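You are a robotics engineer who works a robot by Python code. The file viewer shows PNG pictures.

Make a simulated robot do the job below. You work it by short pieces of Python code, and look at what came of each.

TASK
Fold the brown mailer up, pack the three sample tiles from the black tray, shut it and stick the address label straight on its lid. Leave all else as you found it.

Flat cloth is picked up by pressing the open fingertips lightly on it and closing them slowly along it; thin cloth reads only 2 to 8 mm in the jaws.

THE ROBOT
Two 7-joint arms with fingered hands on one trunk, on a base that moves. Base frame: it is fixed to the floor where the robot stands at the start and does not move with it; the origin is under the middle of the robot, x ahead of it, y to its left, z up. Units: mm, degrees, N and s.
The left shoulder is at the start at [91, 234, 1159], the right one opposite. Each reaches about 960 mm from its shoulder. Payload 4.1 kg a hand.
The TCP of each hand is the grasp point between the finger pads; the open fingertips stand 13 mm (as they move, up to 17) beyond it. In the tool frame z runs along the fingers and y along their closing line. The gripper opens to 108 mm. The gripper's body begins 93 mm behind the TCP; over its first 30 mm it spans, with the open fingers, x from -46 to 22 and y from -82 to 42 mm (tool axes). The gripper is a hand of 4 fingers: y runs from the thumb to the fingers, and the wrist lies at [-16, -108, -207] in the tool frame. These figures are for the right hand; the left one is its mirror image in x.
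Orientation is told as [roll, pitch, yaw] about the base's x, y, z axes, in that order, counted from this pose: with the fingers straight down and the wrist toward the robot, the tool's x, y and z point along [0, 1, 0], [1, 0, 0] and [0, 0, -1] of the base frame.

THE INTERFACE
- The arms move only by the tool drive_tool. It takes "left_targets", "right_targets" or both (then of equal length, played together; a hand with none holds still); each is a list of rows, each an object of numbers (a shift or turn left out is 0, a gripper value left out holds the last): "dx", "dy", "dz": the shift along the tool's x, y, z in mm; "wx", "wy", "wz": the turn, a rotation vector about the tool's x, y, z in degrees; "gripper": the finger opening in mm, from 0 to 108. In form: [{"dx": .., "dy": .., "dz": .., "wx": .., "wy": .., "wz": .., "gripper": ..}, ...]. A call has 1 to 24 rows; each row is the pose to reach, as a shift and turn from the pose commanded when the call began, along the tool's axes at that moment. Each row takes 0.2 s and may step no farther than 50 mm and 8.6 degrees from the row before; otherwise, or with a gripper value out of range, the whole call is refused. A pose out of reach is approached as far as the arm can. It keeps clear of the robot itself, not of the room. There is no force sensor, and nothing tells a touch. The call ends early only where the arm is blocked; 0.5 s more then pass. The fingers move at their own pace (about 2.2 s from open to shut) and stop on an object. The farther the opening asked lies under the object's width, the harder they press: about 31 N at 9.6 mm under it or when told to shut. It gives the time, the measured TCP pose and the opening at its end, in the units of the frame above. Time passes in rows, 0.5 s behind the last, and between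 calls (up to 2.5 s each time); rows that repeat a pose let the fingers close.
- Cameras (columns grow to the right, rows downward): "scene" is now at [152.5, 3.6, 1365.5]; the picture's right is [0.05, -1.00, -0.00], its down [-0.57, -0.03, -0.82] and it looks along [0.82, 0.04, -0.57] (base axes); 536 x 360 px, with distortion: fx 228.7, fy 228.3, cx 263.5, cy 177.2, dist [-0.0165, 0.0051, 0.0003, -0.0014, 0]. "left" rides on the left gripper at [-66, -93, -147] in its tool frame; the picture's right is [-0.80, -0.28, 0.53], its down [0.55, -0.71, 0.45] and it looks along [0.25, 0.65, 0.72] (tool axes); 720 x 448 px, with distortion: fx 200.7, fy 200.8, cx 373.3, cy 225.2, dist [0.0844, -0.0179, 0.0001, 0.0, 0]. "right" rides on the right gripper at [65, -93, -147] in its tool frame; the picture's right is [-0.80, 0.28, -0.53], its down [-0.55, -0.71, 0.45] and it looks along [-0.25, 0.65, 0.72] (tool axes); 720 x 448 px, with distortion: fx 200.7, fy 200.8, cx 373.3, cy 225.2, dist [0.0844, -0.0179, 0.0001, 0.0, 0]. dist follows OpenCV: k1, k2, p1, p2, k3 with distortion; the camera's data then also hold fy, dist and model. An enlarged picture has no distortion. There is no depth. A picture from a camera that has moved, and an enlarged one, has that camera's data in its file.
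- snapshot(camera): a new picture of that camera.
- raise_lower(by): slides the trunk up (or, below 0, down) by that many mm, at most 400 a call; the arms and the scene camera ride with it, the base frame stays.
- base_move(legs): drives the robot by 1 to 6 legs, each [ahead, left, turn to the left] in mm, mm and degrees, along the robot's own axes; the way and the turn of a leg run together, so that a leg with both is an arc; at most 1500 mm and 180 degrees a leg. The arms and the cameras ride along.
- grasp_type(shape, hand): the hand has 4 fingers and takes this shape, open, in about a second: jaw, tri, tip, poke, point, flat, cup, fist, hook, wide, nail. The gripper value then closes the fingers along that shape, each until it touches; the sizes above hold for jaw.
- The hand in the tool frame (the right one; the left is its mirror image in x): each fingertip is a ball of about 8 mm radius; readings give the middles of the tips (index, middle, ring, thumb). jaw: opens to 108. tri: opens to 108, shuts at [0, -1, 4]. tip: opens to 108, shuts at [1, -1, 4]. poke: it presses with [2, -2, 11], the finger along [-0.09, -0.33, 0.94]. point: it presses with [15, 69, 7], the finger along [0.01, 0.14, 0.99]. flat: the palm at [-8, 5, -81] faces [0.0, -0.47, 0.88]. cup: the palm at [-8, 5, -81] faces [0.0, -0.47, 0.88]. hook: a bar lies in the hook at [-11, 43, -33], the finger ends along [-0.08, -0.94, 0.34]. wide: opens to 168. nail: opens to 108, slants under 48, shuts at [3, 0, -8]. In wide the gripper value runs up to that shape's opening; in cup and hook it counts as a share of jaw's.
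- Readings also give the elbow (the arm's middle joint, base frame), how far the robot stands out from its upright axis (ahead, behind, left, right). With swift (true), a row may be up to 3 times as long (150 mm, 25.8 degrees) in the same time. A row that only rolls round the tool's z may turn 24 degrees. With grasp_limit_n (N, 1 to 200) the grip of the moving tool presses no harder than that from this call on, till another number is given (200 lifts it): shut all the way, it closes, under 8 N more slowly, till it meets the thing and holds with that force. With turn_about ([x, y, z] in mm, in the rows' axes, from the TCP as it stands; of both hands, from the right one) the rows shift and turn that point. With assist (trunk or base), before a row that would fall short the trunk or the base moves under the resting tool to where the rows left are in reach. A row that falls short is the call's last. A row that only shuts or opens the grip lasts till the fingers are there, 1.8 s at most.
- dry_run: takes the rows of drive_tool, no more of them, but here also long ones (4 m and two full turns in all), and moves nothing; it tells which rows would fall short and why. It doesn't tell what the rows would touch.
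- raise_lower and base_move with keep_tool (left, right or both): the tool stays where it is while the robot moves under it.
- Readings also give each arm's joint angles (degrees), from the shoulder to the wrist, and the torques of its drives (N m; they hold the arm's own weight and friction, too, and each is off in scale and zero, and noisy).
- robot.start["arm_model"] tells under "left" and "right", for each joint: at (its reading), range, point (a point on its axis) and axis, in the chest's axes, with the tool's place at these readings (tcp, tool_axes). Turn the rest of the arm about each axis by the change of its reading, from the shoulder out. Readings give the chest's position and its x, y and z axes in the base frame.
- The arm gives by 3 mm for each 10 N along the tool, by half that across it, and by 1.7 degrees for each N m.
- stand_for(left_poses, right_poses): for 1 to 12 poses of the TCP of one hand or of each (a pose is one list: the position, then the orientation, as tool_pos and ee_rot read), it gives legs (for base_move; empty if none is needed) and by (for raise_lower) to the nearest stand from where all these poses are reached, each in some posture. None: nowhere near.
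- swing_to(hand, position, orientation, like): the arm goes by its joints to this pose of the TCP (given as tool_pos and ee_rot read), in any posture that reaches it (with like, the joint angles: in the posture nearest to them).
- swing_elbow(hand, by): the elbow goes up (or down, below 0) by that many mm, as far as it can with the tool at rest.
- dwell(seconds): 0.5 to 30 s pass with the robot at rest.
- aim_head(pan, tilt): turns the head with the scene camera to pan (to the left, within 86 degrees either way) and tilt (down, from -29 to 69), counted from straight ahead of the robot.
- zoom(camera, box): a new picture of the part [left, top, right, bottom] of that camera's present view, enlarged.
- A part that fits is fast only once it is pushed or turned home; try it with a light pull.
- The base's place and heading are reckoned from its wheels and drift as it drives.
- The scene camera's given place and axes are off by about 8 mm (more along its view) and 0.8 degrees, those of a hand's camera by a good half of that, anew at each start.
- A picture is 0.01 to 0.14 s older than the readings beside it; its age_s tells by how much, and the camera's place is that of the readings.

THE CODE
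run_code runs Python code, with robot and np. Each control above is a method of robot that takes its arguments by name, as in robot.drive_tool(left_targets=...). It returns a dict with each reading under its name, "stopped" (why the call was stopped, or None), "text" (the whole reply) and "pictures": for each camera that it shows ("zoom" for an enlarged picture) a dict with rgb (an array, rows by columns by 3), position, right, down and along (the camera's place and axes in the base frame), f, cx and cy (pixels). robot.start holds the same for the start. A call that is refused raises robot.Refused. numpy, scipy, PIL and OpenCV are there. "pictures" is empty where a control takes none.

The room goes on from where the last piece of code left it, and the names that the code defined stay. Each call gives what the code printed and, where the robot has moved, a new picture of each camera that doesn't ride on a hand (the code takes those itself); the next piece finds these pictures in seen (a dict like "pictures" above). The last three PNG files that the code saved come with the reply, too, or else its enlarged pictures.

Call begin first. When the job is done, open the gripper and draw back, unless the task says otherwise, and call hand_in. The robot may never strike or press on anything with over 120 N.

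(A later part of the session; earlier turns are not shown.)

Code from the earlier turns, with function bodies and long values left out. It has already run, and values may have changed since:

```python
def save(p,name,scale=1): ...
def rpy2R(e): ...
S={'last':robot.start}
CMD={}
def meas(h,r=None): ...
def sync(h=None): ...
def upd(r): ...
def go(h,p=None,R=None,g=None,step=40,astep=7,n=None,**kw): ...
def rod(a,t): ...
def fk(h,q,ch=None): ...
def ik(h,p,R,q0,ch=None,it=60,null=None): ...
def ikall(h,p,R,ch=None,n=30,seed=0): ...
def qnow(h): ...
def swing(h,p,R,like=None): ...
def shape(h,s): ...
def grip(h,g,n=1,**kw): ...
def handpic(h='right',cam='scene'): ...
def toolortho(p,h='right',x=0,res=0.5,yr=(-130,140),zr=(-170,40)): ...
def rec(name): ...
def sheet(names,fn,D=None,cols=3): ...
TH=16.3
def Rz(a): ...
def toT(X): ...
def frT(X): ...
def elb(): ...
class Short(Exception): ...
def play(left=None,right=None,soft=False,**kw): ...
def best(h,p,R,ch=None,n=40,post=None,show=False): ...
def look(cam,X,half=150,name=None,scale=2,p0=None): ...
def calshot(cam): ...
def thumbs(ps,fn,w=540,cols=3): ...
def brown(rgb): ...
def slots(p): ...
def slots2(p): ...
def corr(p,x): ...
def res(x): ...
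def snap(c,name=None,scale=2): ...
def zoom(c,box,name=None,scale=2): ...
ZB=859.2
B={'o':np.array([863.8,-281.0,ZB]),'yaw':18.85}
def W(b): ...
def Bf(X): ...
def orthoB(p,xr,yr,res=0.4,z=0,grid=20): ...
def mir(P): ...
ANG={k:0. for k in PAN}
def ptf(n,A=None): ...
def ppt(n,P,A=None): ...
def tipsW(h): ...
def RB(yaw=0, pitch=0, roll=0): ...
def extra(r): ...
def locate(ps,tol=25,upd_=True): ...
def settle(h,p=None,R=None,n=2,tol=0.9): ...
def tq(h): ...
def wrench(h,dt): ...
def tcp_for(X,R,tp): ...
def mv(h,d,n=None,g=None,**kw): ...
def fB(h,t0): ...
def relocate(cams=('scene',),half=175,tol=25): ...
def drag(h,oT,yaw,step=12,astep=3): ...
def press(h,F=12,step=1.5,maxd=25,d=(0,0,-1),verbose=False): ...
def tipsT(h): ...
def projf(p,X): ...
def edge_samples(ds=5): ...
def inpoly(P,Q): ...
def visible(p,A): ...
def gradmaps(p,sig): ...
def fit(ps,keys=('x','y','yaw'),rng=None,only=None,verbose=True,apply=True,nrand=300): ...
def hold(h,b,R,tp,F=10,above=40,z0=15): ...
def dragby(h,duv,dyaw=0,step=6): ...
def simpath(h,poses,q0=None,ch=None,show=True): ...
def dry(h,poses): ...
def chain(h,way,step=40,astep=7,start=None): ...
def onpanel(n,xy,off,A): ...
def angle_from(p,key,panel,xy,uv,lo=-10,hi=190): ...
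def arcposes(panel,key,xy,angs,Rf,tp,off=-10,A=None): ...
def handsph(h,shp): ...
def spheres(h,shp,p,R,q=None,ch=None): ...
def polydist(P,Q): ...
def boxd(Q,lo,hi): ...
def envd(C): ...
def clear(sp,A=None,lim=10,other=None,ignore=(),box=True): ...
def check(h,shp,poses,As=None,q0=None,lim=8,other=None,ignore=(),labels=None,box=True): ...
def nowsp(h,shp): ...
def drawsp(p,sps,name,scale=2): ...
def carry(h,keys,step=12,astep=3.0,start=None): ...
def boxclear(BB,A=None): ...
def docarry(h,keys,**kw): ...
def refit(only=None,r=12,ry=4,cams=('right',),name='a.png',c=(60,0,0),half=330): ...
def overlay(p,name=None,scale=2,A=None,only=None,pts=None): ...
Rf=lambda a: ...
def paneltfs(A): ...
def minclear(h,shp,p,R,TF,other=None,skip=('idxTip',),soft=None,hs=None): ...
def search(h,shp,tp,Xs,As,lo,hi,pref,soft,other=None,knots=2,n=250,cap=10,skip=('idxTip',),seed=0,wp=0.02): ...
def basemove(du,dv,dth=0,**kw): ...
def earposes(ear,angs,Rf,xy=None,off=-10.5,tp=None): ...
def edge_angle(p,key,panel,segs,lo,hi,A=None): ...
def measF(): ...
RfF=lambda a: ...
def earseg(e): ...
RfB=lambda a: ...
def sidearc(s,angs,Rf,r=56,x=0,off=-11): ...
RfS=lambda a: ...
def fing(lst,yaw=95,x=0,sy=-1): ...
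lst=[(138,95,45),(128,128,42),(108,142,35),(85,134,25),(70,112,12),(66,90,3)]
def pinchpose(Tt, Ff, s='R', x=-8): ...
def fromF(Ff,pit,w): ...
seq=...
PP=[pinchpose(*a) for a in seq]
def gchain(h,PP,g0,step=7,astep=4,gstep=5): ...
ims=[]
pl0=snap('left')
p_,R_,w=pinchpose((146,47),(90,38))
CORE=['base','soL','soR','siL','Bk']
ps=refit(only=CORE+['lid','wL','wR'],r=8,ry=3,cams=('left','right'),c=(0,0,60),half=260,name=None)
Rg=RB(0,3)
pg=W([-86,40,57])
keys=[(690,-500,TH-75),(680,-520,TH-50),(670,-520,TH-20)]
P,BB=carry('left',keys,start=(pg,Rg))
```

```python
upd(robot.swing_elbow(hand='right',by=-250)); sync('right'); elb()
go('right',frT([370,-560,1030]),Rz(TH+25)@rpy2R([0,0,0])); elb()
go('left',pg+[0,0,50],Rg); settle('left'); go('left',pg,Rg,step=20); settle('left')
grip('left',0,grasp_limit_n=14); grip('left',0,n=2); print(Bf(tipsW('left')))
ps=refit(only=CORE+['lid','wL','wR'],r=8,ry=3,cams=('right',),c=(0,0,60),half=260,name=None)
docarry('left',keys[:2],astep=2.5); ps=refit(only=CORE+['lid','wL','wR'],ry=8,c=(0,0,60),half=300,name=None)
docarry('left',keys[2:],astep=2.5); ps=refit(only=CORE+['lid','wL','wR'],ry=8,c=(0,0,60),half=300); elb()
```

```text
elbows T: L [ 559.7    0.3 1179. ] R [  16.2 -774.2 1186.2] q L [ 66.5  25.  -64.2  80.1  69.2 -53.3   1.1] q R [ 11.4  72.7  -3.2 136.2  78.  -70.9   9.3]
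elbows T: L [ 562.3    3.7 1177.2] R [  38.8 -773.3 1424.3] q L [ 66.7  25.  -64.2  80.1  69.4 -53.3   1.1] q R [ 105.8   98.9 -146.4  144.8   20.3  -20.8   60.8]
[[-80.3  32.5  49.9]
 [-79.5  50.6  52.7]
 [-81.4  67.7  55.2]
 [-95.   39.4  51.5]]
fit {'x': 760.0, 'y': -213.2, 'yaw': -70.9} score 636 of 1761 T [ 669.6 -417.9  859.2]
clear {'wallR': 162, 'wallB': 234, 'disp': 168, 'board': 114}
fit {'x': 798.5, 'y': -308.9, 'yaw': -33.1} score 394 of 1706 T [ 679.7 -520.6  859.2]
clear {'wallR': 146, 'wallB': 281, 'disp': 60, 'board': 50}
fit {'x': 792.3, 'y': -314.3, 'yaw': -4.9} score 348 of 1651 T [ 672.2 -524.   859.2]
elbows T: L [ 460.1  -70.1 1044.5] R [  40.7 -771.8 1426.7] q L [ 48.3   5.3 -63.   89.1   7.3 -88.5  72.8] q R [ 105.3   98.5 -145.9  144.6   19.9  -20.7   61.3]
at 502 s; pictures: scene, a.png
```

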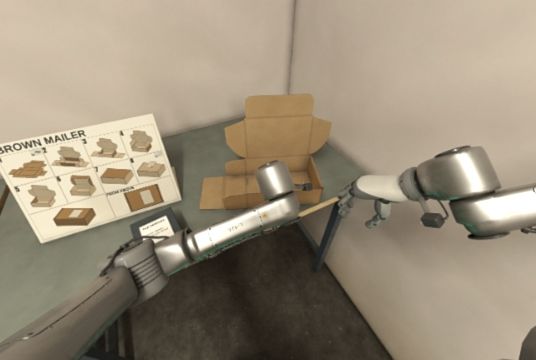

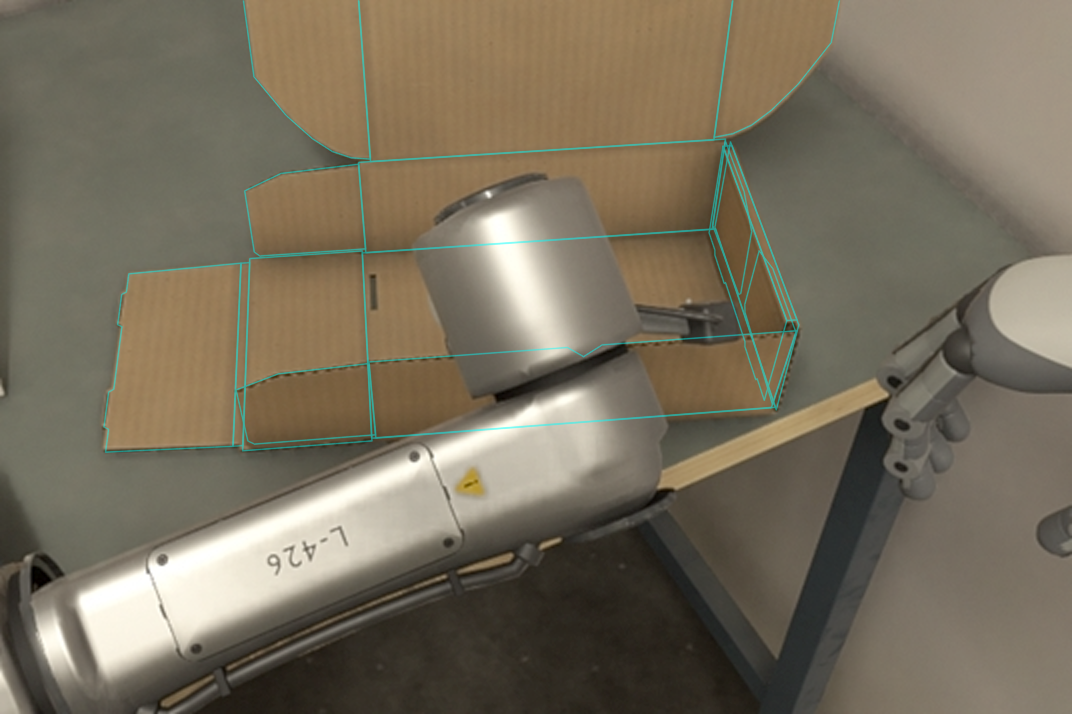

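```python
def RT(yaw,pitch=0,roll=0): return RB(yaw+TH-B['yaw'],pitch,roll)
grip('left',45,grasp_limit_n=200); go('left',CMD['left'][0]+[0,0,90],step=25); go('left',frT([520,-200,1060]),RT(-40,0)); elb()
ps=refit(only=CORE+['lid','wL','wR'],ry=3,r=8,c=(0,0,60),half=300,name=None,cams=('left','right'))
Rg=RB(0,3); pg=W([-86,-45,57])
q=best('right',pg+[0,0,110]+Rz(B['yaw'])@[-30,0,0],Rg,post='A',show=6)
keys=[(665,-520,TH+10),(655,-500,TH+35),(652,-480,TH+60)]
P,BB=carry('right',keys,start=(pg,Rg)); print(boxclear(BB))
check('right',('jaw',45),[(pg+[0,0,50],Rg),(pg,Rg)]+P[::6]+P[-1:],q0=q,box=False,other=nowsp('left',('jaw',45)))
```

```text
elbows T: L [ 518.4   83.9 1529.2] R [  43.  -771.4 1425.1] q L [ 122.4   49.6 -146.1  144.3   10.2  -44.9  134.7] q R [ 105.6   98.3 -146.6  144.1   19.2  -20.2   61.9]
fit {'x': 788.4, 'y': -313.6, 'yaw': -5.4} score 681 of 2488 T [ 668.7 -522.2  859.2]
[  31.2   39.3  -35.4  130.2   20.1 -102.    60.6] 13 elbow [ 377.4 -586.8 1050.3] T [ 197.5 -669.1 1050.3]
[ 44.4  56.9 -55.7 132.4  28.9 -90.   81. ] 12 elbow [ 402.  -653.5 1164.1] T [ 202.5 -740.1 1164.1]
[ 47.8  59.4 -60.3 132.7  29.8 -87.6  84.4] 11 elbow [ 406.7 -659.6 1186.5] T [ 205.2 -747.2 1186.5]
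[  82.    68.  -103.9  133.4   30.4  -68.6  108.5] 11 elbow [ 440.1 -651.4 1349.9] T [ 239.6 -748.7 1349.9]
[ 75.2  67.9 -95.3 133.5  31.  -72.1 104.1] 10 elbow [ 434.3 -659.4 1321.8] T [ 231.8 -754.8 1321.8]
[  27.3   28.   -26.8  128.6   12.7 -106.7   48. ] 8 elbow [ 365.8 -529.1 1002.7] T [ 202.6 -610.5 1002.7]
{'wallR': 147, 'wallB': 360, 'disp': 52, 'board': 54}
0 j4:23 
1 j4:28 
2 j4:28 
3 j4:30 
4 j4:35 
5 j4:42 
6 j4:54 
7 j6:53
at 508 s; pictures: scene, 833_zoom.png
```

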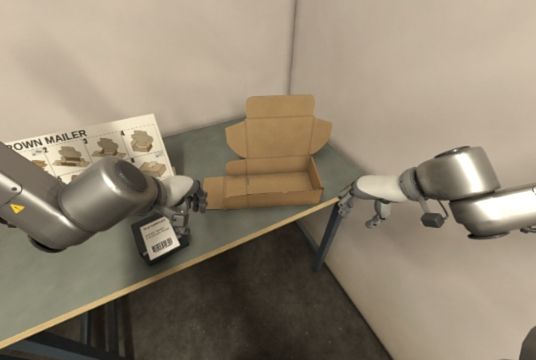

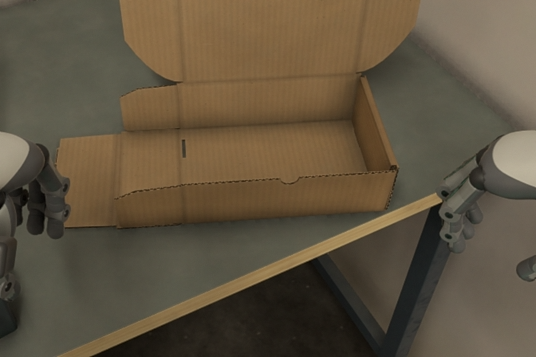

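```python
upd(robot.raise_lower(by=60,keep_tool='both')); sync(); elb()
pa=pg+[0,0,70]+Rz(B['yaw'])@[-15,0,0]
simpath('right',chain('right',[(pa,Rg)])); dry('right',chain('right',[(pa,Rg)]))
go('right',pa,Rg); elb()
upd(robot.swing_elbow(hand='right',by=-200)); upd(robot.swing_elbow(hand='left',by=-300)); sync(); elb()
```

```text
elbows T: L [ 517.8   82.6 1531.2] R [  44.4 -774.9 1429.6] q L [ 122.4   49.6 -146.1  144.4   10.3  -45.   134.7] q R [ 105.6   98.4 -146.6  144.2   19.2  -20.2   61.9]
right max err 0.1 min margin 3.0 elbow v min -777.0 wrist v min -604.0 q end [  90.    62.7 -120.5  127.3   24.   -59.9  119.3]
every row is in reach
elbows T: L [ 518.6   79.6 1532.5] R [ 261.1 -733.3 1362.6] q L [ 122.9   49.2 -146.6  144.6    9.8  -45.   135.4] q R [  87.1   64.5 -116.1  129.2   24.5  -62.7  116.4]
elbows T: L [ 515.8   80.8 1534.2] R [ 196.7 -740.8 1160.6] q L [ 123.    49.3 -146.5  144.5   10.   -44.8  135.3] q R [ 44.   57.  -60.6 128.7  25.  -84.7  82.5]
at 513 s; pictures: scene
```

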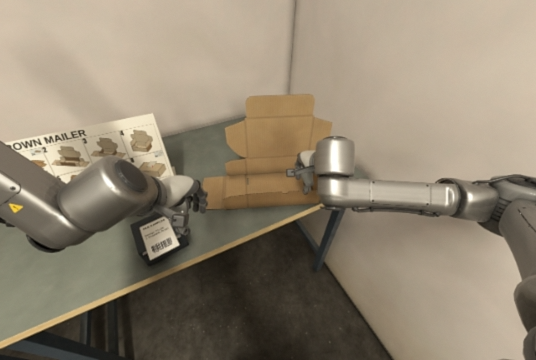

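```python
print(S['last']['chest position']); r=upd(robot.raise_lower(by=60)); sync(); print(S['last']['chest position'],extra(r))
go('left',frT([480,-210,1020]),RT(-35,0),soft=True); elb()
r=upd(robot.swing_elbow(hand='left',by=-380)); sync(); elb(); print(extra(r),toT(meas('left')[0]))
```

```text
[93.6, -138.3, 1291.8]
[93.0, -138.5, 1351.7] []
elbows T: L [ 574.3   34.3 1461.6] R [ 199.9 -740.8 1220.3] q L [ 102.    39.  -140.6  144.1    5.5  -67.6  140.2] q R [ 43.8  57.  -60.3 128.8  24.9 -84.9  82.4]
elbows T: L [ 577.2   54.7 1447.4] R [ 199.9 -740.8 1220.3] q L [  98.6   41.5 -136.8  144.5    7.3  -69.4  135.7] q R [ 43.8  56.9 -60.3 128.7  24.9 -84.9  82.3]
['left hand out of reach, approached as far as the arm can: row 1'] [ 479.6 -207.2 1021.1]
at 516 s; pictures: scene
```

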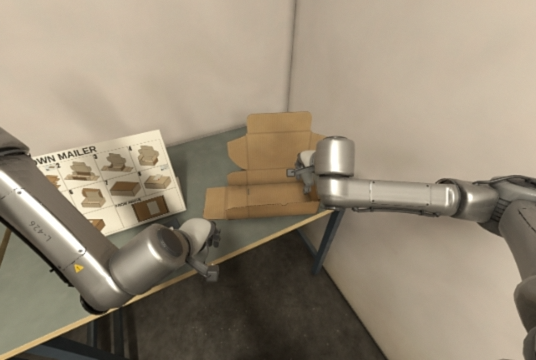

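```python
go('left',frT([470,-200,960]),RT(-35,0),soft=True); upd(robot.swing_elbow(hand='left',by=-380)); sync(); elb(); print(clear(nowsp('left',('jaw',45)),lim=25))
go('right',pg+[0,0,50],Rg,g=45); settle('right'); go('right',pg,Rg,step=20); settle('right')
grip('right',0,grasp_limit_n=14); grip('right',0,n=2); print(Bf(tipsW('right')))
LIDS=CORE+['lid','wL','wR']
ps=refit(only=LIDS,r=8,ry=3,cams=('left',),c=(0,0,60),half=300,name=None)
docarry('right',keys[:1],astep=2.5); ps=refit(only=LIDS,ry=8,c=(0,0,60),half=300,cams=('left','right'),name=None); print(clear(nowsp('left',('jaw',45)),lim=40))
docarry('right',keys[1:2],astep=2.5); ps=refit(only=LIDS,ry=8,c=(0,0,60),half=300,cams=('left','right')); elb(); print(clear(nowsp('left',('jaw',45)),lim=40))
```

```text
elbows T: L [235.7 106.  975.6] R [ 198.3 -741.7 1220.4] q L [  1.9  13.5 -44.5 135.7  -6.8 -94.5  27.8] q R [ 43.8  56.8 -60.4 128.4  25.  -84.7  82.3]

[[-80.6 -35.2  53.9]
 [-80.8 -53.2  53.5]
 [-81.6 -70.4  57. ]
 [-95.4 -41.4  55.4]]
fit {'x': 784.8, 'y': -315.4, 'yaw': -8.4} score 404 of 1580 T [ 664.8 -523.   859.2]
clear {'wallR': 145, 'wallB': 376, 'disp': 59, 'board': 54}
fit {'x': 797.3, 'y': -320.4, 'yaw': 18.9} score 730 of 2529 T [ 675.3 -531.3  859.2]
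disp:ringTip=42 disp:ring=47
clear {'wallR': 171, 'wallB': 379, 'disp': 54, 'board': 68}
fit {'x': 771.9, 'y': -296.3, 'yaw': 50.7} score 854 of 2610 T [ 657.7 -501.1  859.2]
elbows T: L [237.1 105.2 978.7] R [ 261.6 -736.7 1313.5] q L [  1.9  13.4 -44.7 135.8  -7.  -94.6  27.9] q R [ 66.3  59.  -92.1  90.4 110.4 -22.2 -36.6]
disp:ringTip=42 disp:ring=47
at 534 s; pictures: scene, a.png
```

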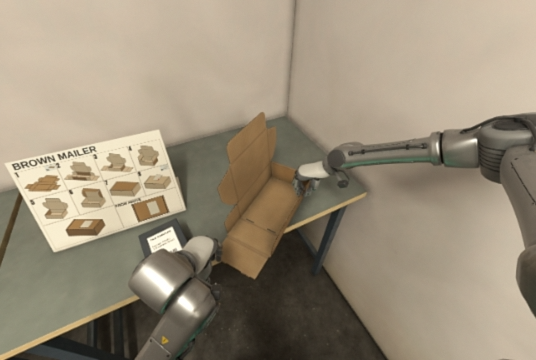

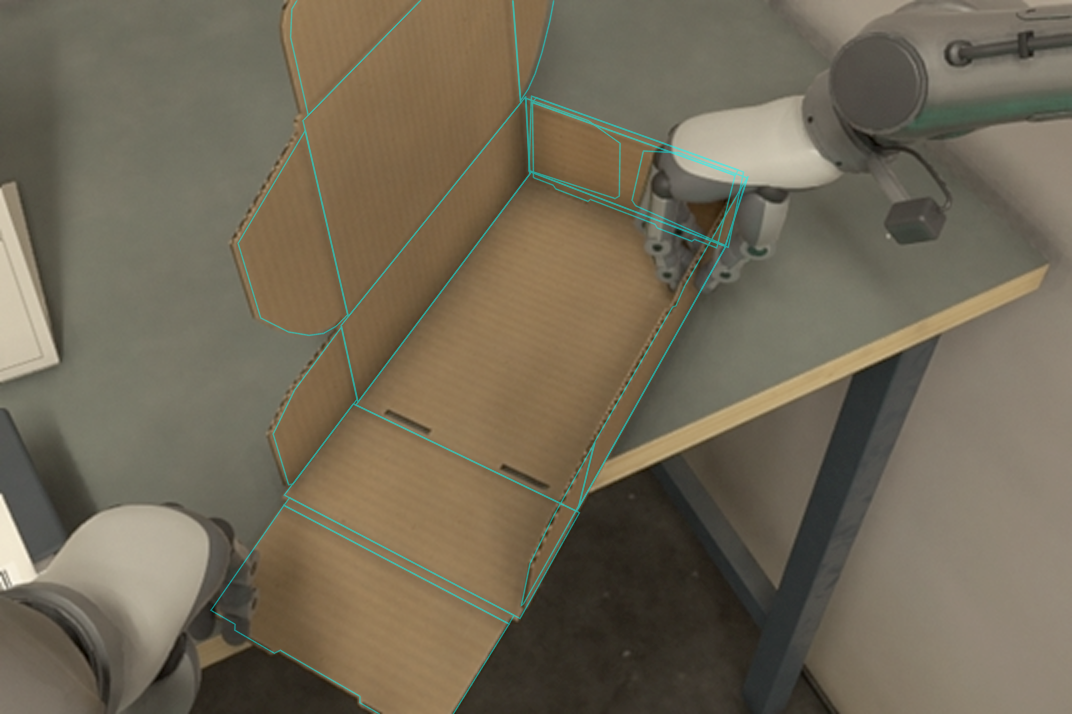

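```python
ptL=np.array([-15.1,71.9,-1.0])
def plansL():
    an=[-12,0,15,30,45,60,75,90,103,118,132]
    RfF=lambda a: RB(-92,27,0); RfB=lambda a: RB(-np.interp(a,[0,133],[88,80]),32,-np.interp(a,[0,133],[10,0]))
    hh=lambda a: np.interp(a,[0,60,100,133],[124,124,129,133])
    aF=[(tcp_for(W(onpanel('eFL',(-hh(a),178),-10.5,{'eFL':a})),RfF(a),ptL),RfF(a)) for a in an]
    aB=[(tcp_for(W(onpanel('eBL',(hh(a),178),-10.5,{'eBL':a})),RfB(a),ptL),RfB(a)) for a in an]
    RfS=lambda a: RB(-95,np.interp(a,[0,20,90],[73,70,45]))
    aS=arcposes('soL','soL',(0,182),list(range(0,91,10)),RfS,ptL,-11)
    aS=[(tcp_for(W([0,182,-28]),RfS(0),ptL),RfS(0))]+aS
    return an,aF,aB,aS
Bsave=dict(o=B['o'].copy(),yaw=B['yaw'])
for u0,v0,yw in [(650,-470,55),(650,-450,65)]:
    B['o']=frT([u0,v0,ZB]); B['yaw']=TH+yw; an,aF,aB,aS=plansL(); print('---',u0,v0,yw)
    sp=spheres('right',('jaw',8),tcp_for(W([25,-45,13]),RB(-8,0),[0,12,4.5]),RB(-8,0))
    PPL=[pinchpose(*a,s='L') for a in seq]
    check('left','point',[aF[0],aF[5],aF[-1],aB[0],aB[5],aB[-1],aS[0],aS[5],aS[-1]],other=sp,box=False,lim=15)
    check('left',('jaw',60),[PPL[0],PPL[5],PPL[-1]],other=sp,box=False,lim=15)
    check('right',('jaw',8),[(tcp_for(W([25,-45,13]),RB(-8,0),[0,12,4.5]),RB(-8,0))],box=False,lim=15)
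B.update(Bsave)
```

```text
--- 650 -470 55
0 j2:22 
1 j2:28 
2 j2:24 
3 j2:39 disp:palm=16 disp:ring=21
4 j2:27 
5 j2:20 
6 j7:6 
7 j7:25 
8 j2:30 
0 j2:26 
1 j2:24 
2 j2:16 
0 j3:52 table:idxTip=6 table:midTip=7 table:thTip=7
--- 650 -450 65
0 j2:16 
1 j2:23 
2 j2:20 
3 j2:39 
4 j2:28 
5 j2:20 
6 j7:15 
7 j2:33 
8 j2:30 
0 j2:21 
1 j2:22 
2 j2:10 
0 j5:52 table:idxTip=6 table:midTip=7 table:thTip=7
at 534 s; pictures: none, as the robot has not moved
```

```python
go('left',frT([430,-190,950]),RT(-35,10),soft=True)
docarry('right',[(648,-472,TH+58)],astep=2.5)
grip('right',45,grasp_limit_n=200); go('right',CMD['right'][0]+[0,0,55],step=20)
ps=refit(only=LIDS,ry=6,c=(0,0,60),half=300,cams=('left','right'),name=None)
grip('right',8); Rr=RB(-8,0); hold('right',[25,-45],Rr,[0,12,4.5],F=16,above=110); spr=nowsp('right',('jaw',8)); print(clear(spr,lim=15)); elb()
shape('left','point'); ptL=tipsT('left')[0].copy(); print(ptL)
ps=refit(only=LIDS,ry=3,r=6,c=(0,0,60),half=300,cams=('left','right'))
FSEG=[((-160,-120),(-160,-15)),((-160,15),(-160,120))]
print(edge_angle(look('scene',W([0,20,50]),170),'F','F',FSEG,75,100)); fit(ps,('Bk','lid'),{'Bk':4,'lid':3},only=['Bk','eBL','lid','wL','wR','tuck'])
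```

```text
clear {'wallR': 225, 'wallB': 364, 'disp': 59, 'board': 193}
fit {'x': 754.1, 'y': -270.0, 'yaw': 74.0} score 938 of 2629 T [ 648.  -470.8  859.2]
press right [ 13.1 -45.   16.5] cmd [ 13.1 -43.3   8.5] f [  5.9  -0.5 -17.5] tips z [12.4 12.3 16.  13.6]
table:idxTip=5 table:midTip=6 table:thTip=6 base:idxTip=4 base:midTip=5 base:thTip=5
elbows T: L [156.6 154.2 983.9] R [ 350.9 -649.  1265. ] q L [-10.6  17.5 -51.5 138.3 -21.2 -77.5  29.9] q R [ 67.6  38.6 -90.8  72.4 105.7 -27.9 -33.6]
[-15.4  69.3  -0.8]
fit {'x': 755.1, 'y': -270.5, 'yaw': 74.1} score 804 of 2698 T [ 648.8 -471.6  859.2]
(86.25, 3.7)
fit {'Bk': 85.0, 'lid': -1.0} score 503 of 1836 T [ 648.8 -471.6  859.2]
at 552 s; pictures: scene, a.png
```

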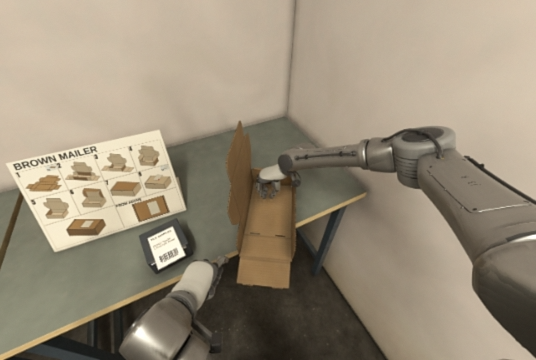

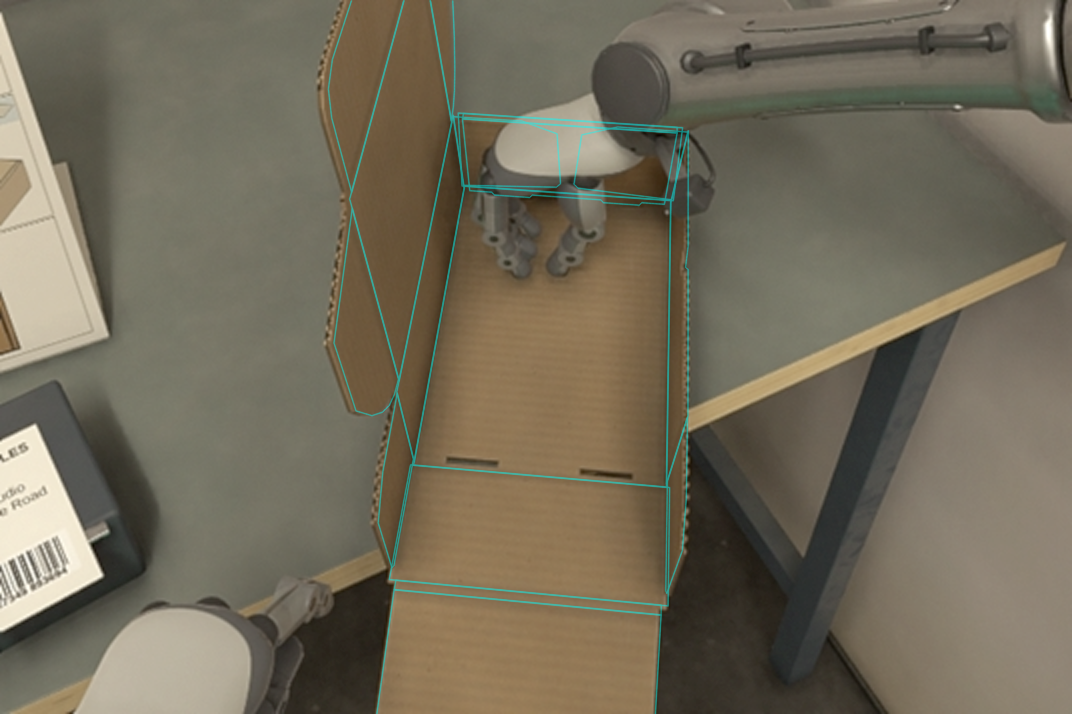

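```python
ANG['F']=86.3; ptL=np.array([-15.2,70.5,-0.8]); an,aF,aB,aS=plansL(); R_=aF[0][1]; print(Bf(tipsW('left'))[0])
way=[(tcp_for(W([100,245,70]),RB(-92,25),ptL),RB(-92,25)),(tcp_for(W([-112,238,58]),R_,ptL),R_),aF[0]]
check('left','point',way+aF[1:],[{}]*3+[{'eFL':a} for a in an[1:]],other=spr,lim=6); dry('left',way+aF[1:])
play(left=chain('left',way[:2],step=30)); settle('left'); play(left=chain('left',way[2:],step=20)); play(left=chain('left',aF[1:9],step=7)); print(Bf(tipsW('left'))[0]); elb()
p=look('scene',W([0,110,40]),130); overlay(p,'a.png',2,A={'eFL':103})
```

```text
[100.3 268.4 104. ]
0 j4:22 
1 j2:15 
2 j2:11 
3 j2:12 eFL:idx=-3 eFL:idxTip=0
4 j2:14 eFL:idxTip=-0 eFL:idx=1
5 j2:15 eFL:idxTip=-0 eFL:idx=3
6 j2:16 eFL:idxTip=-1 eFL:idx=5
7 j2:16 eFL:idxTip=-1
8 j2:17 eFL:idxTip=-1
9 j2:16 eFL:idxTip=-1
10 j2:16 eFL:idxTip=-1
11 j2:15 eFL:idxTip=-1
12 j2:13 eFL:idxTip=-1
every row is in reach
[-28.1 121.1  51.2]
elbows T: L [217.8  42.8 971.5] R [ 349.6 -645.1 1265.6] q L [  3.    4.5 -58.   96.8 -45.7 -50.4  59.2] q R [ 67.7  38.7 -91.   72.6 105.6 -27.8 -33.4]
at 562 s; pictures: scene, a.png
```

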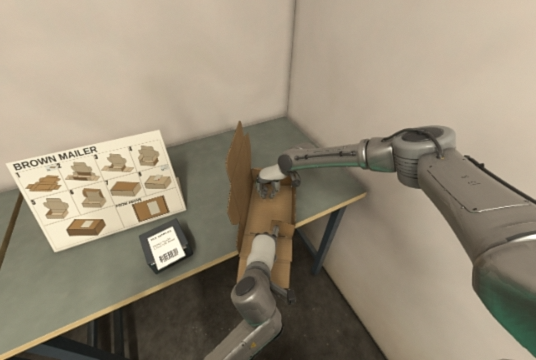

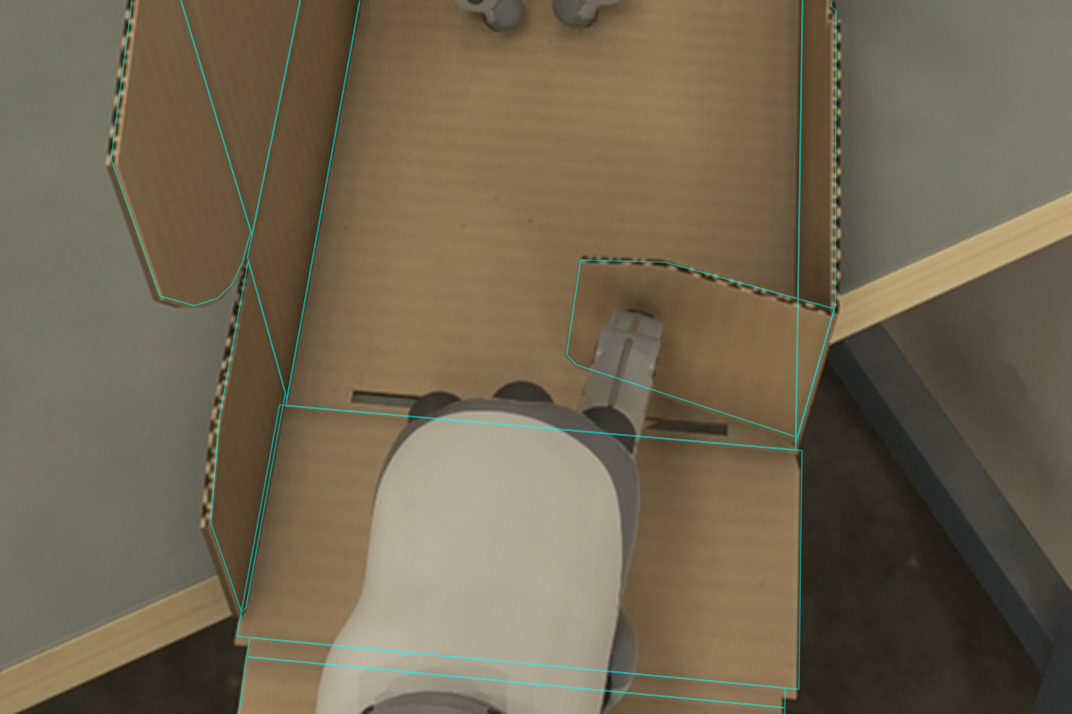

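```python
play(left=chain('left',aF[9:],step=7)); p=look('scene',W([0,110,40]),130); print(edge_angle(p,'eFL','eFL',earseg('eFL'),110,150))
play(left=chain('left',aF[-2:5:-1],step=15)); p=look('scene',W([0,110,40]),130); r_=edge_angle(p,'eFL','eFL',earseg('eFL'),60,110); ANG['eFL']=r_[0]; print(r_)
R_=aB[0][1]
way=[(tcp_for(W([-35,235,60]),RB(-92,25),ptL),RB(-92,25)),(tcp_for(W([110,235,52]),R_,ptL),R_),aB[0]]
check('left','point',way+aB[1:],[{}]*3+[{'eBL':a} for a in an[1:]],other=spr,lim=6)
play(left=chain('left',way[:2],step=30)); settle('left'); play(left=chain('left',way[2:],step=20)); play(left=chain('left',aB[1:9],step=7)); print(Bf(tipsW('left'))[0]); elb()
p=look('scene',W([0,110,40]),130); overlay(p,'a.png',2,A={'eBL':103})
```

```text
(131.75, 5.4)
(85.0, 7.6)
0 j2:33 
1 j4:34 
2 j4:41 
3 j4:41 eBL:idx=0 eBL:idxTip=1
4 j2:40 eBL:idxTip=0 eBL:idx=2
5 j2:38 eBL:idxTip=-0 eBL:idx=4
6 j2:36 eBL:idxTip=-0 eBL:idx=6
7 j2:33 eBL:idxTip=-1
8 j2:31 eBL:idxTip=-1
9 j2:29 eBL:idxTip=-1
10 j2:27 eBL:idxTip=-1
11 j2:26 eBL:idxTip=-1
12 j2:25 eBL:idxTip=-1
[ 31.7 123.8  49.5]
elbows T: L [185.3  56.2 970.1] R [ 352.4 -647.1 1262.6] q L [ -2.1   4.6 -52.9  93.7 -61.3 -47.1  74. ] q R [ 67.4  38.5 -90.6  72.5 105.8 -27.7 -33.8]
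at 575 s; pictures: scene, a.png
```

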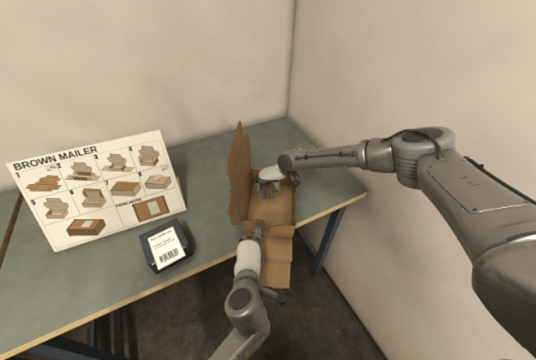

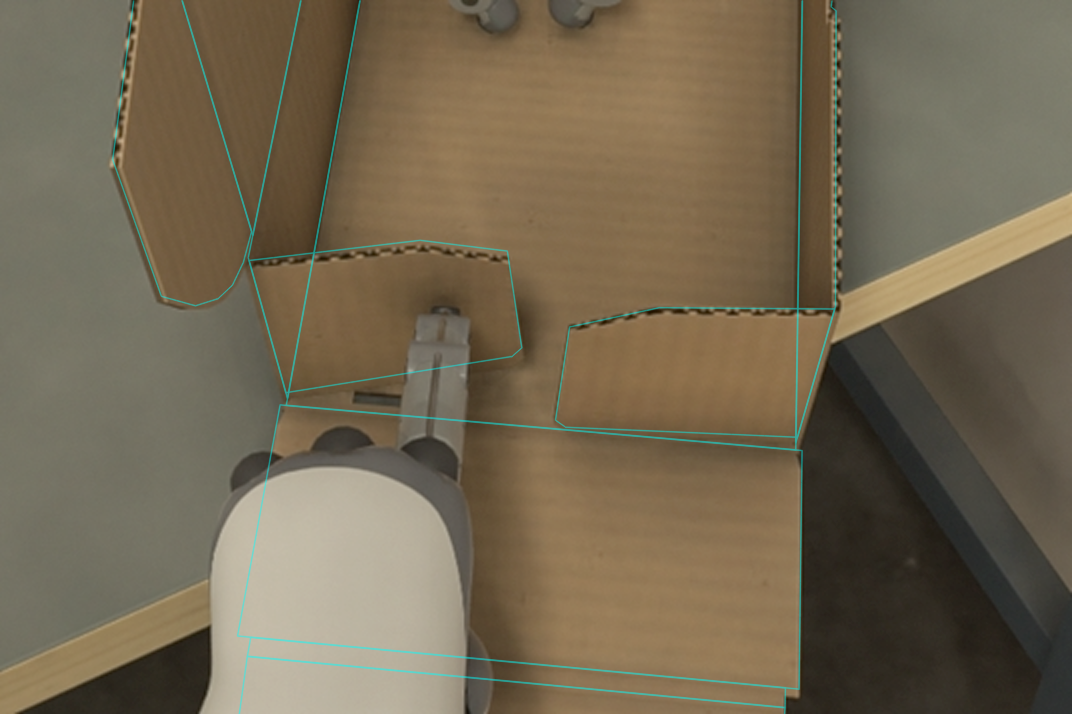

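```python
play(left=chain('left',aB[9:],step=7)); p=look('scene',W([0,110,40]),130); print(edge_angle(p,'eBL','eBL',earseg('eBL'),110,150))
play(left=chain('left',aB[-2:4:-1],step=15)); p=look('scene',W([0,110,40]),130); r_=edge_angle(p,'eBL','eBL',earseg('eBL'),60,110); ANG['eBL']=r_[0]; print(r_); overlay(p,'a.png',1.6)
RfS=lambda a: RB(-95,np.interp(a,[0,20,90],[73,70,45])); R_=RfS(0); angs=list(range(0,91,10))
aS=arcposes('soL','soL',(-8,182),angs,RfS,ptL,-11)
way=[(tcp_for(W([10,260,55]),RB(-95,45),ptL),RB(-95,45)),(tcp_for(W([0,325,35]),R_,ptL),R_),(tcp_for(W([-8,325,-28]),R_,ptL),R_),(tcp_for(W([-8,182,-28]),R_,ptL),R_)]
check('left','point',way+aS,[{}]*4+[{'soL':a} for a in angs],other=spr,lim=10); dry('left',way+aS)
```

```text
(130.5, 4.9)
(84.25, 8.4)
0 j2:45 
1 j7:27 
2 j7:18 
3 j7:9 
4 j7:13 soL:idx=-0 soL:idxTip=-0 rimL:idx=1 siL:idx=1 siL:mid=9
5 j7:17 soL:idxTip=-0 soL:idx=2 rimL:idx=4 siL:idx=5
6 j7:20 soL:idxTip=-1 soL:idx=3 rimL:idx=7 siL:idx=9
7 j7:25 soL:idxTip=-1 soL:idx=5 rimL:idx=8
8 j7:30 soL:idxTip=-1 soL:idx=6 rimL:idx=10
9 j7:36 soL:idxTip=-1 soL:idx=7
10 j2:37 soL:idxTip=-1 soL:idx=8
11 j2:36 soL:idxTip=-1 soL:idx=9
12 j2:34 eFL:idxTip=5 soL:idxTip=-1
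13 j2:30 eFL:idxTip=-5 eFL:idx=7 eBL:idxTip=9 soL:idxTip=-1
every row is in reach
at 578 s; pictures: scene, a.png
```

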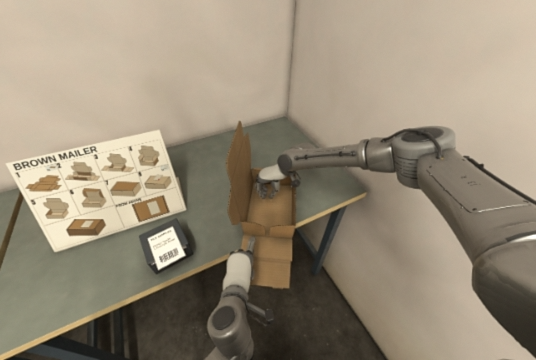

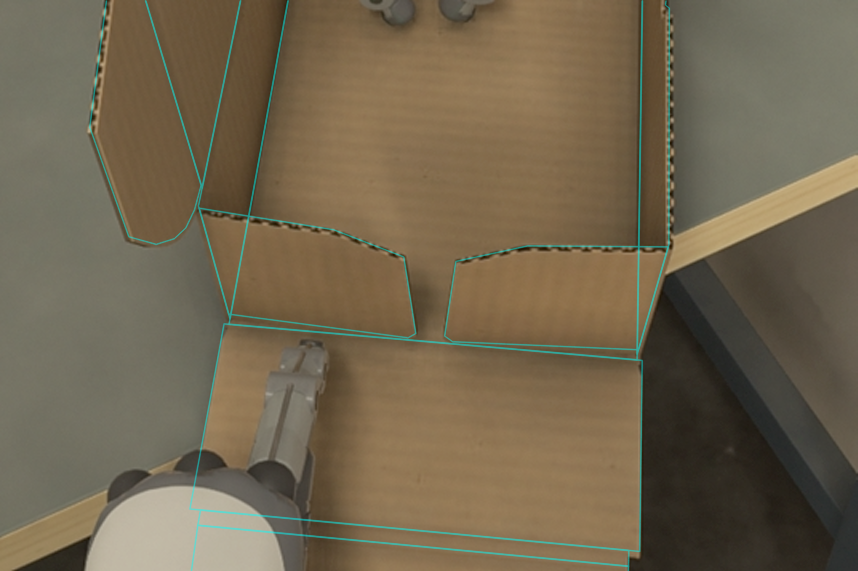

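```python
play(left=chain('left',way[:2],step=30)); settle('left'); play(left=chain('left',way[2:3],step=25)); settle('left'); play(left=chain('left',way[3:],step=25)); print(Bf(tipsW('left'))[0]); elb()
play(left=chain('left',aS,step=7,astep=4)); print(Bf(tipsW('left'))[0]); ANG['soL']=89
p=look('scene',W([0,120,60]),160); overlay(p,'a.png',1.6)
def fingL(lst): return [(tcp_for(W([0,y,z]),RB(-95,p_),ptL),RB(-95,p_)) for y,z,p_ in lst]
P=fingL(lst); As=[{'rimL':a/2,'siL':a/2} for a in (0,8,25,45,68,90)]
check('left','point',P+fingL([(65,75,-3),(67,60,-10)]),As+[{'rimL':a/2,'siL':a/2} for a in (105,120)],other=spr,lim=6); dry('left',P+fingL([(65,75,-3),(67,60,-10)]))
```

```text
[ -7.8 182.  -31.9]
elbows T: L [276.4  -4.3 983.8] R [ 347.3 -647.3 1265.8] q L [  14.6    1.   -67.5   29.7 -126.6  -78.8  161.2] q R [ 67.7  38.7 -90.9  72.8 105.6 -27.7 -33.3]
[ -6.2 138.7  55.4]
0 j2:32 rimL:idxTip=5 siL:idxTip=-1
1 j2:29 siL:idxTip=-5
2 j2:29 siL:idxTip=-5
3 j2:27 siL:idxTip=-6
4 j2:24 siL:idxTip=-6
5 j2:22 siL:idxTip=-5
6 j2:21 siL:idxTip=-4
7 j2:19 siL:idxTip=-2
every row is in reach
at 589 s; pictures: scene, a.png
```

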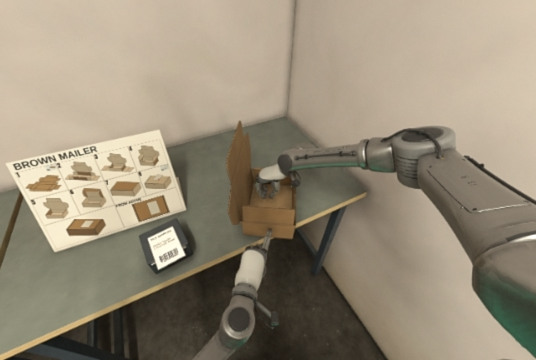

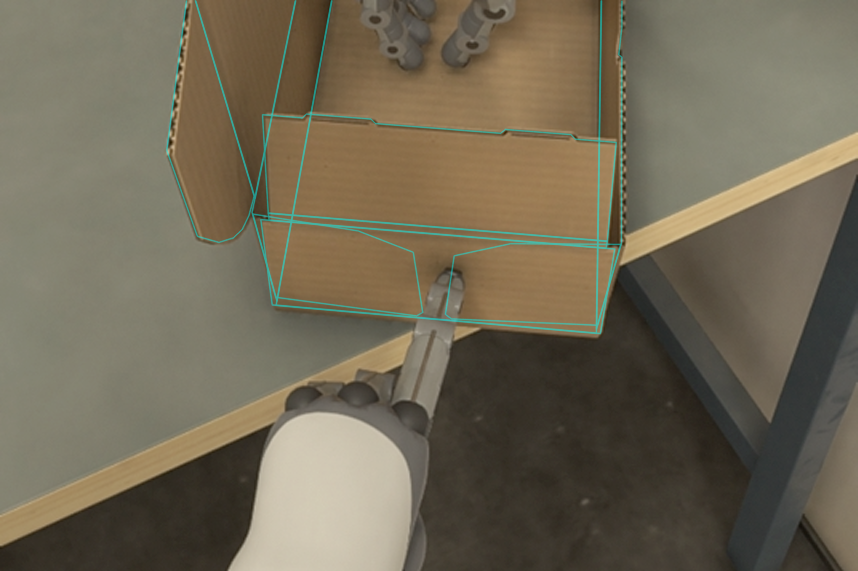

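```python
play(left=chain('left',P,step=8,astep=4)); p=look('scene',W([0,100,80]),150); overlay(p,'a.png',1.6,A=As[-1])
P2=fingL([(65,75,-3),(67,60,-10)]); play(left=chain('left',P2,step=6,astep=4)); print(Bf(tipsW('left'))[0]); elb()
p=look('scene',W([0,100,80]),150); overlay(p,'b.png',1.6,A={'rimL':60,'siL':60})
play(left=chain('left',P2[:1]+P[::-1][:4]+fingL([(150,165,35),(190,170,35)]),step=14,astep=6)); elb()
ANG.update(soL=66,rimL=40,siL=30)
ps=[look('scene',W([0,120,70]),170),snap('left')]
fit(ps,('soL','rimL','siL'),{'soL':8,'rimL':10,'siL':10},only=['soL','siL'])
overlay(ps[0],'c.png',1.6)
```

```text
[ 1.4 68.8 58.3]
elbows T: L [ 440.6   -2.9 1066.7] R [ 348.1 -645.9 1264.8] q L [ 38.6  11.6 -59.7 101.7  17.9 -89.9  54. ] q R [ 67.7  38.7 -91.   72.8 105.5 -27.6 -33.3]
elbows T: L [ 322.   133.3 1004. ] R [ 351.  -650.9 1264.2] q L [ 14.5  22.9 -76.5 121.5 -46.9 -70.5  70.5] q R [ 67.7  38.7 -90.8  72.6 105.6 -27.8 -33.4]
fit {'soL': 64.8, 'rimL': 37.3, 'siL': 30.8} score 176 of 386 T [ 648.8 -471.6  859.2]
at 600 s; pictures: scene, a.png, b.png, c.png
```

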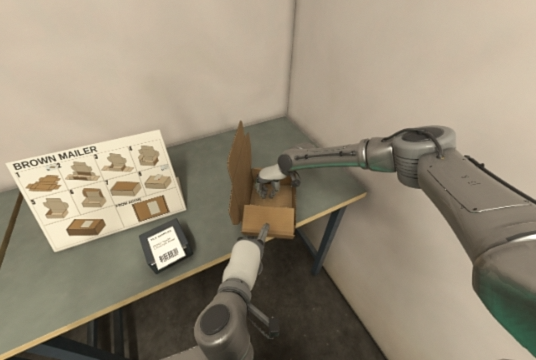

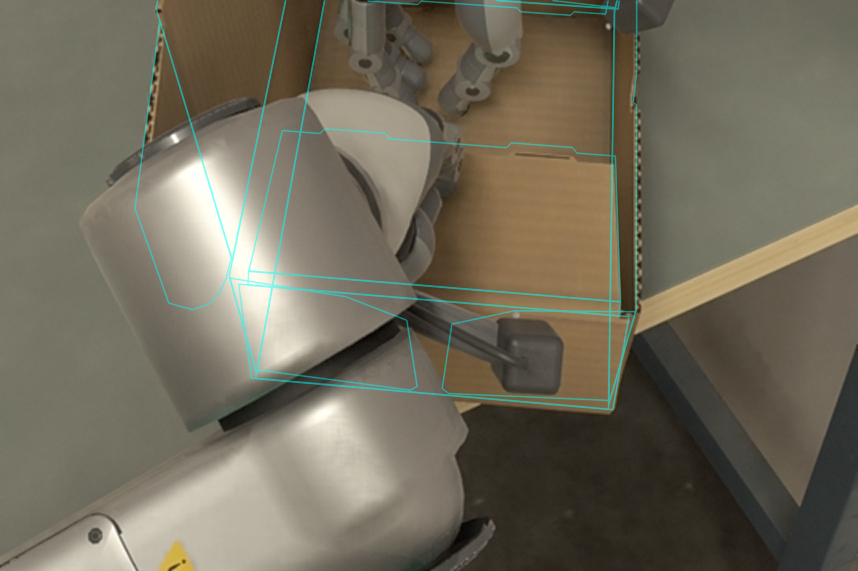

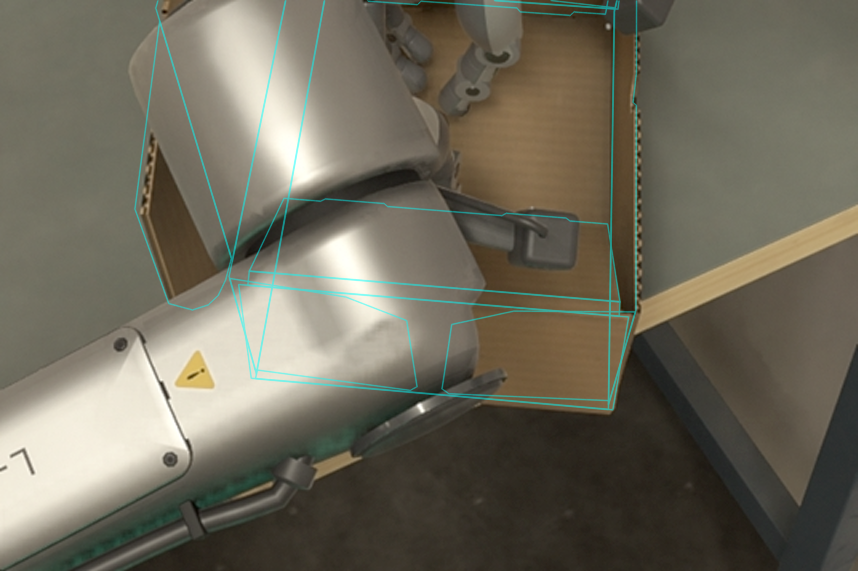

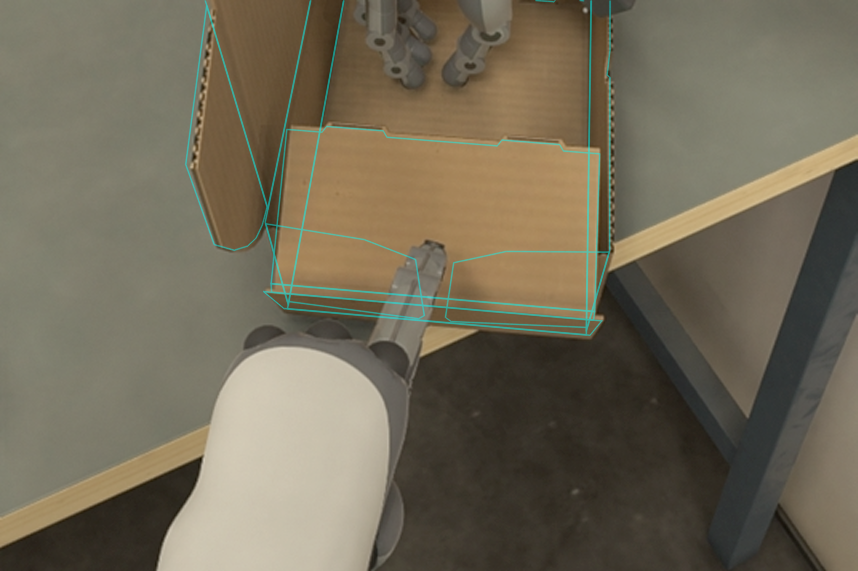

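```python
shape('left','jaw')
PP=[pinchpose(*a,s='L',x=8) for a in seq]
As=[dict(soL=a,rimL=b/2,siL=b/2) for a,b in [(66,71),(66,71),(82,72),(88,76),(89,90),(89,90),(89,120),(89,140),(89,160),(89,178)]]
q=qnow('left')
for a,A in zip(PP,As):
    print(round(a[2]),end=' '); q=check('left',('jaw',a[2]),[a],[A],q0=q,other=spr,lim=4)
dry('left',[a[:2] for a in PP])
play(left=chain('left',PP[:1])); settle('left'); play(left=gchain('left',PP[1:5],108),grasp_limit_n=30); print(Bf(tipsW('left')))
play(left=gchain('left',PP[5:6],108)); 
play(left=gchain('left',PP[6:8],PP[5][2],step=5,astep=4,gstep=4)); print(Bf(tipsW('left')),S['last']['left_width'])
p=look('scene',W([0,100,80]),150); overlay(p,'b.png',1.6,A=As[7]); overlay(snap('right'),'c.png',1.7,A=As[7])
```

```text
108 0 j4:29 
108 0 j4:34 siL:midTip=-2 siL:idxTip=-1 siL:ringTip=2
108 0 j2:34 
108 0 j2:33 siL:idxTip=-4 siL:midTip=-3 siL:ringTip=0
108 0 j2:33 siL:idxTip=-5 siL:midTip=-4 siL:ringTip=-1
69 0 j2:33 eFL:thTip=1 soL:thTip=3 siL:idxTip=-5 siL:midTip=-4 siL:ringTip=-0
57 0 j2:30 eFL:thTip=-2 soL:thTip=1 siL:idxTip=-1 siL:midTip=-1 siL:ringTip=3
45 0 j2:27 eFL:thTip=-3 soL:thTip=0 siL:idxTip=-1 siL:midTip=-0 siL:ringTip=3
28 0 j2:26 eFL:thTip=-3 soL:thTip=0 siL:idxTip=-1 siL:midTip=-0 siL:ringTip=3
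14 0 j6:24 eFL:thTip=-3 soL:thTip=1 siL:idxTip=0 siL:midTip=0 siL:ringTip=3
every row is in reach
[[-18.4  67.1  90.8]
 [  0.4  65.9  91.3]
 [ 17.3  68.1  95. ]
 [ -2.5 177.7  40.3]]
[[-16.8  59.   41.8]
 [  1.9  68.2  44.6]
 [ 18.3  66.2  47.8]
 [ -4.7 149.   48.7]] 72.0
at 612 s; pictures: scene, b.png, c.png
```

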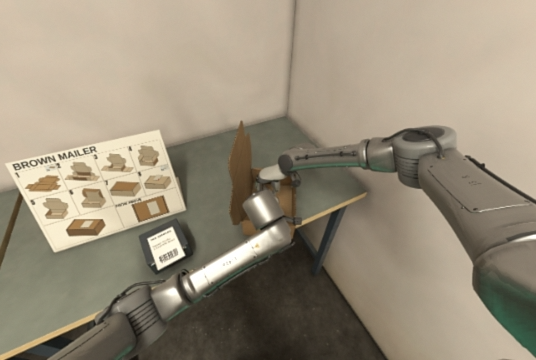

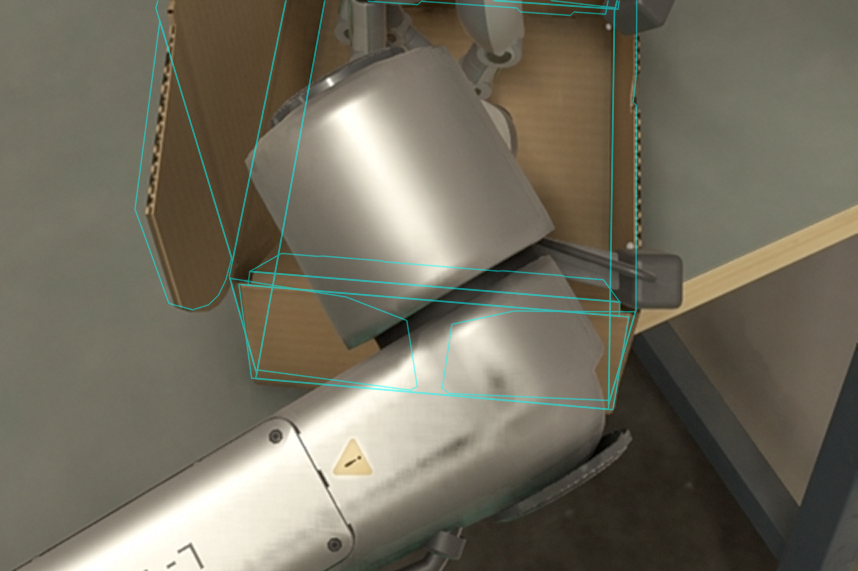

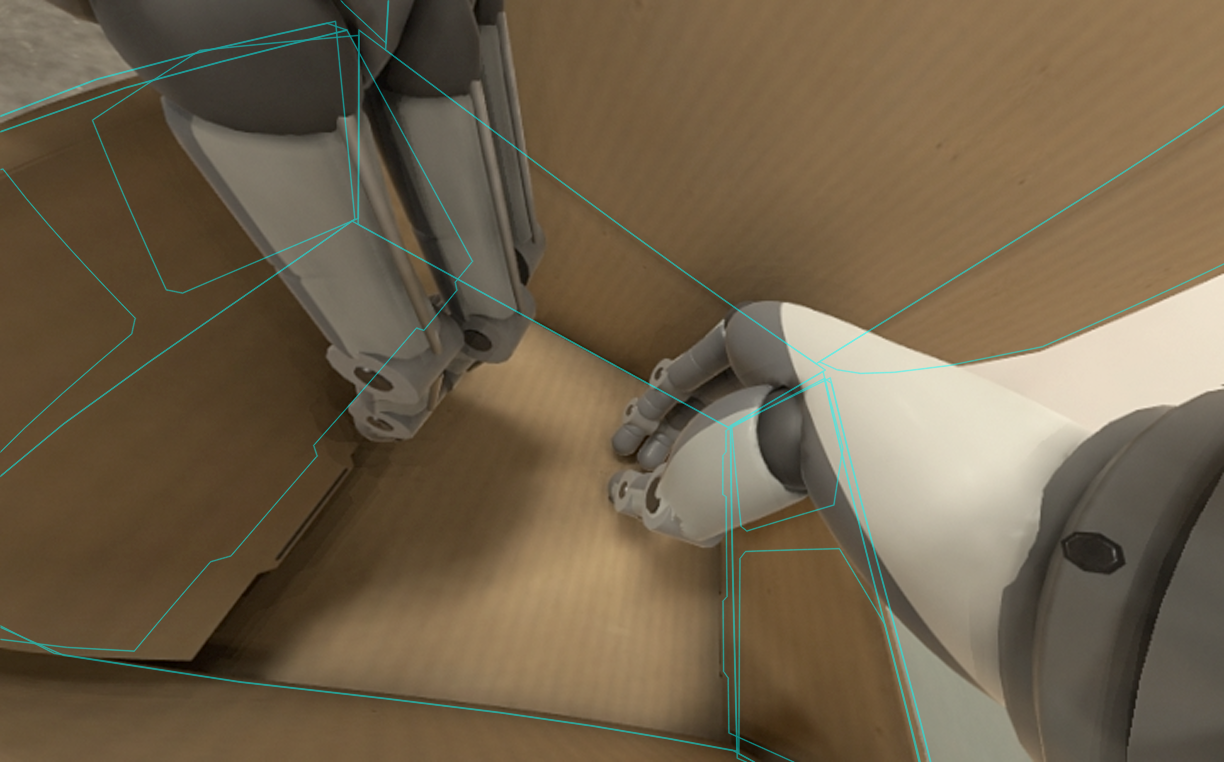

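```python
grip('left',45,n=4); print(Bf(tipsW('left')),S['last']['left_width'])
overlay(snap('right'),'c.png',1.7,A=As[7])
```

```text
[[-16.7  59.1  41.9]
 [  2.   68.3  44.7]
 [ 18.4  66.4  47.9]
 [ -3.7 150.5  49.2]] 75.1
at 615 s; pictures: scene, c.png
```

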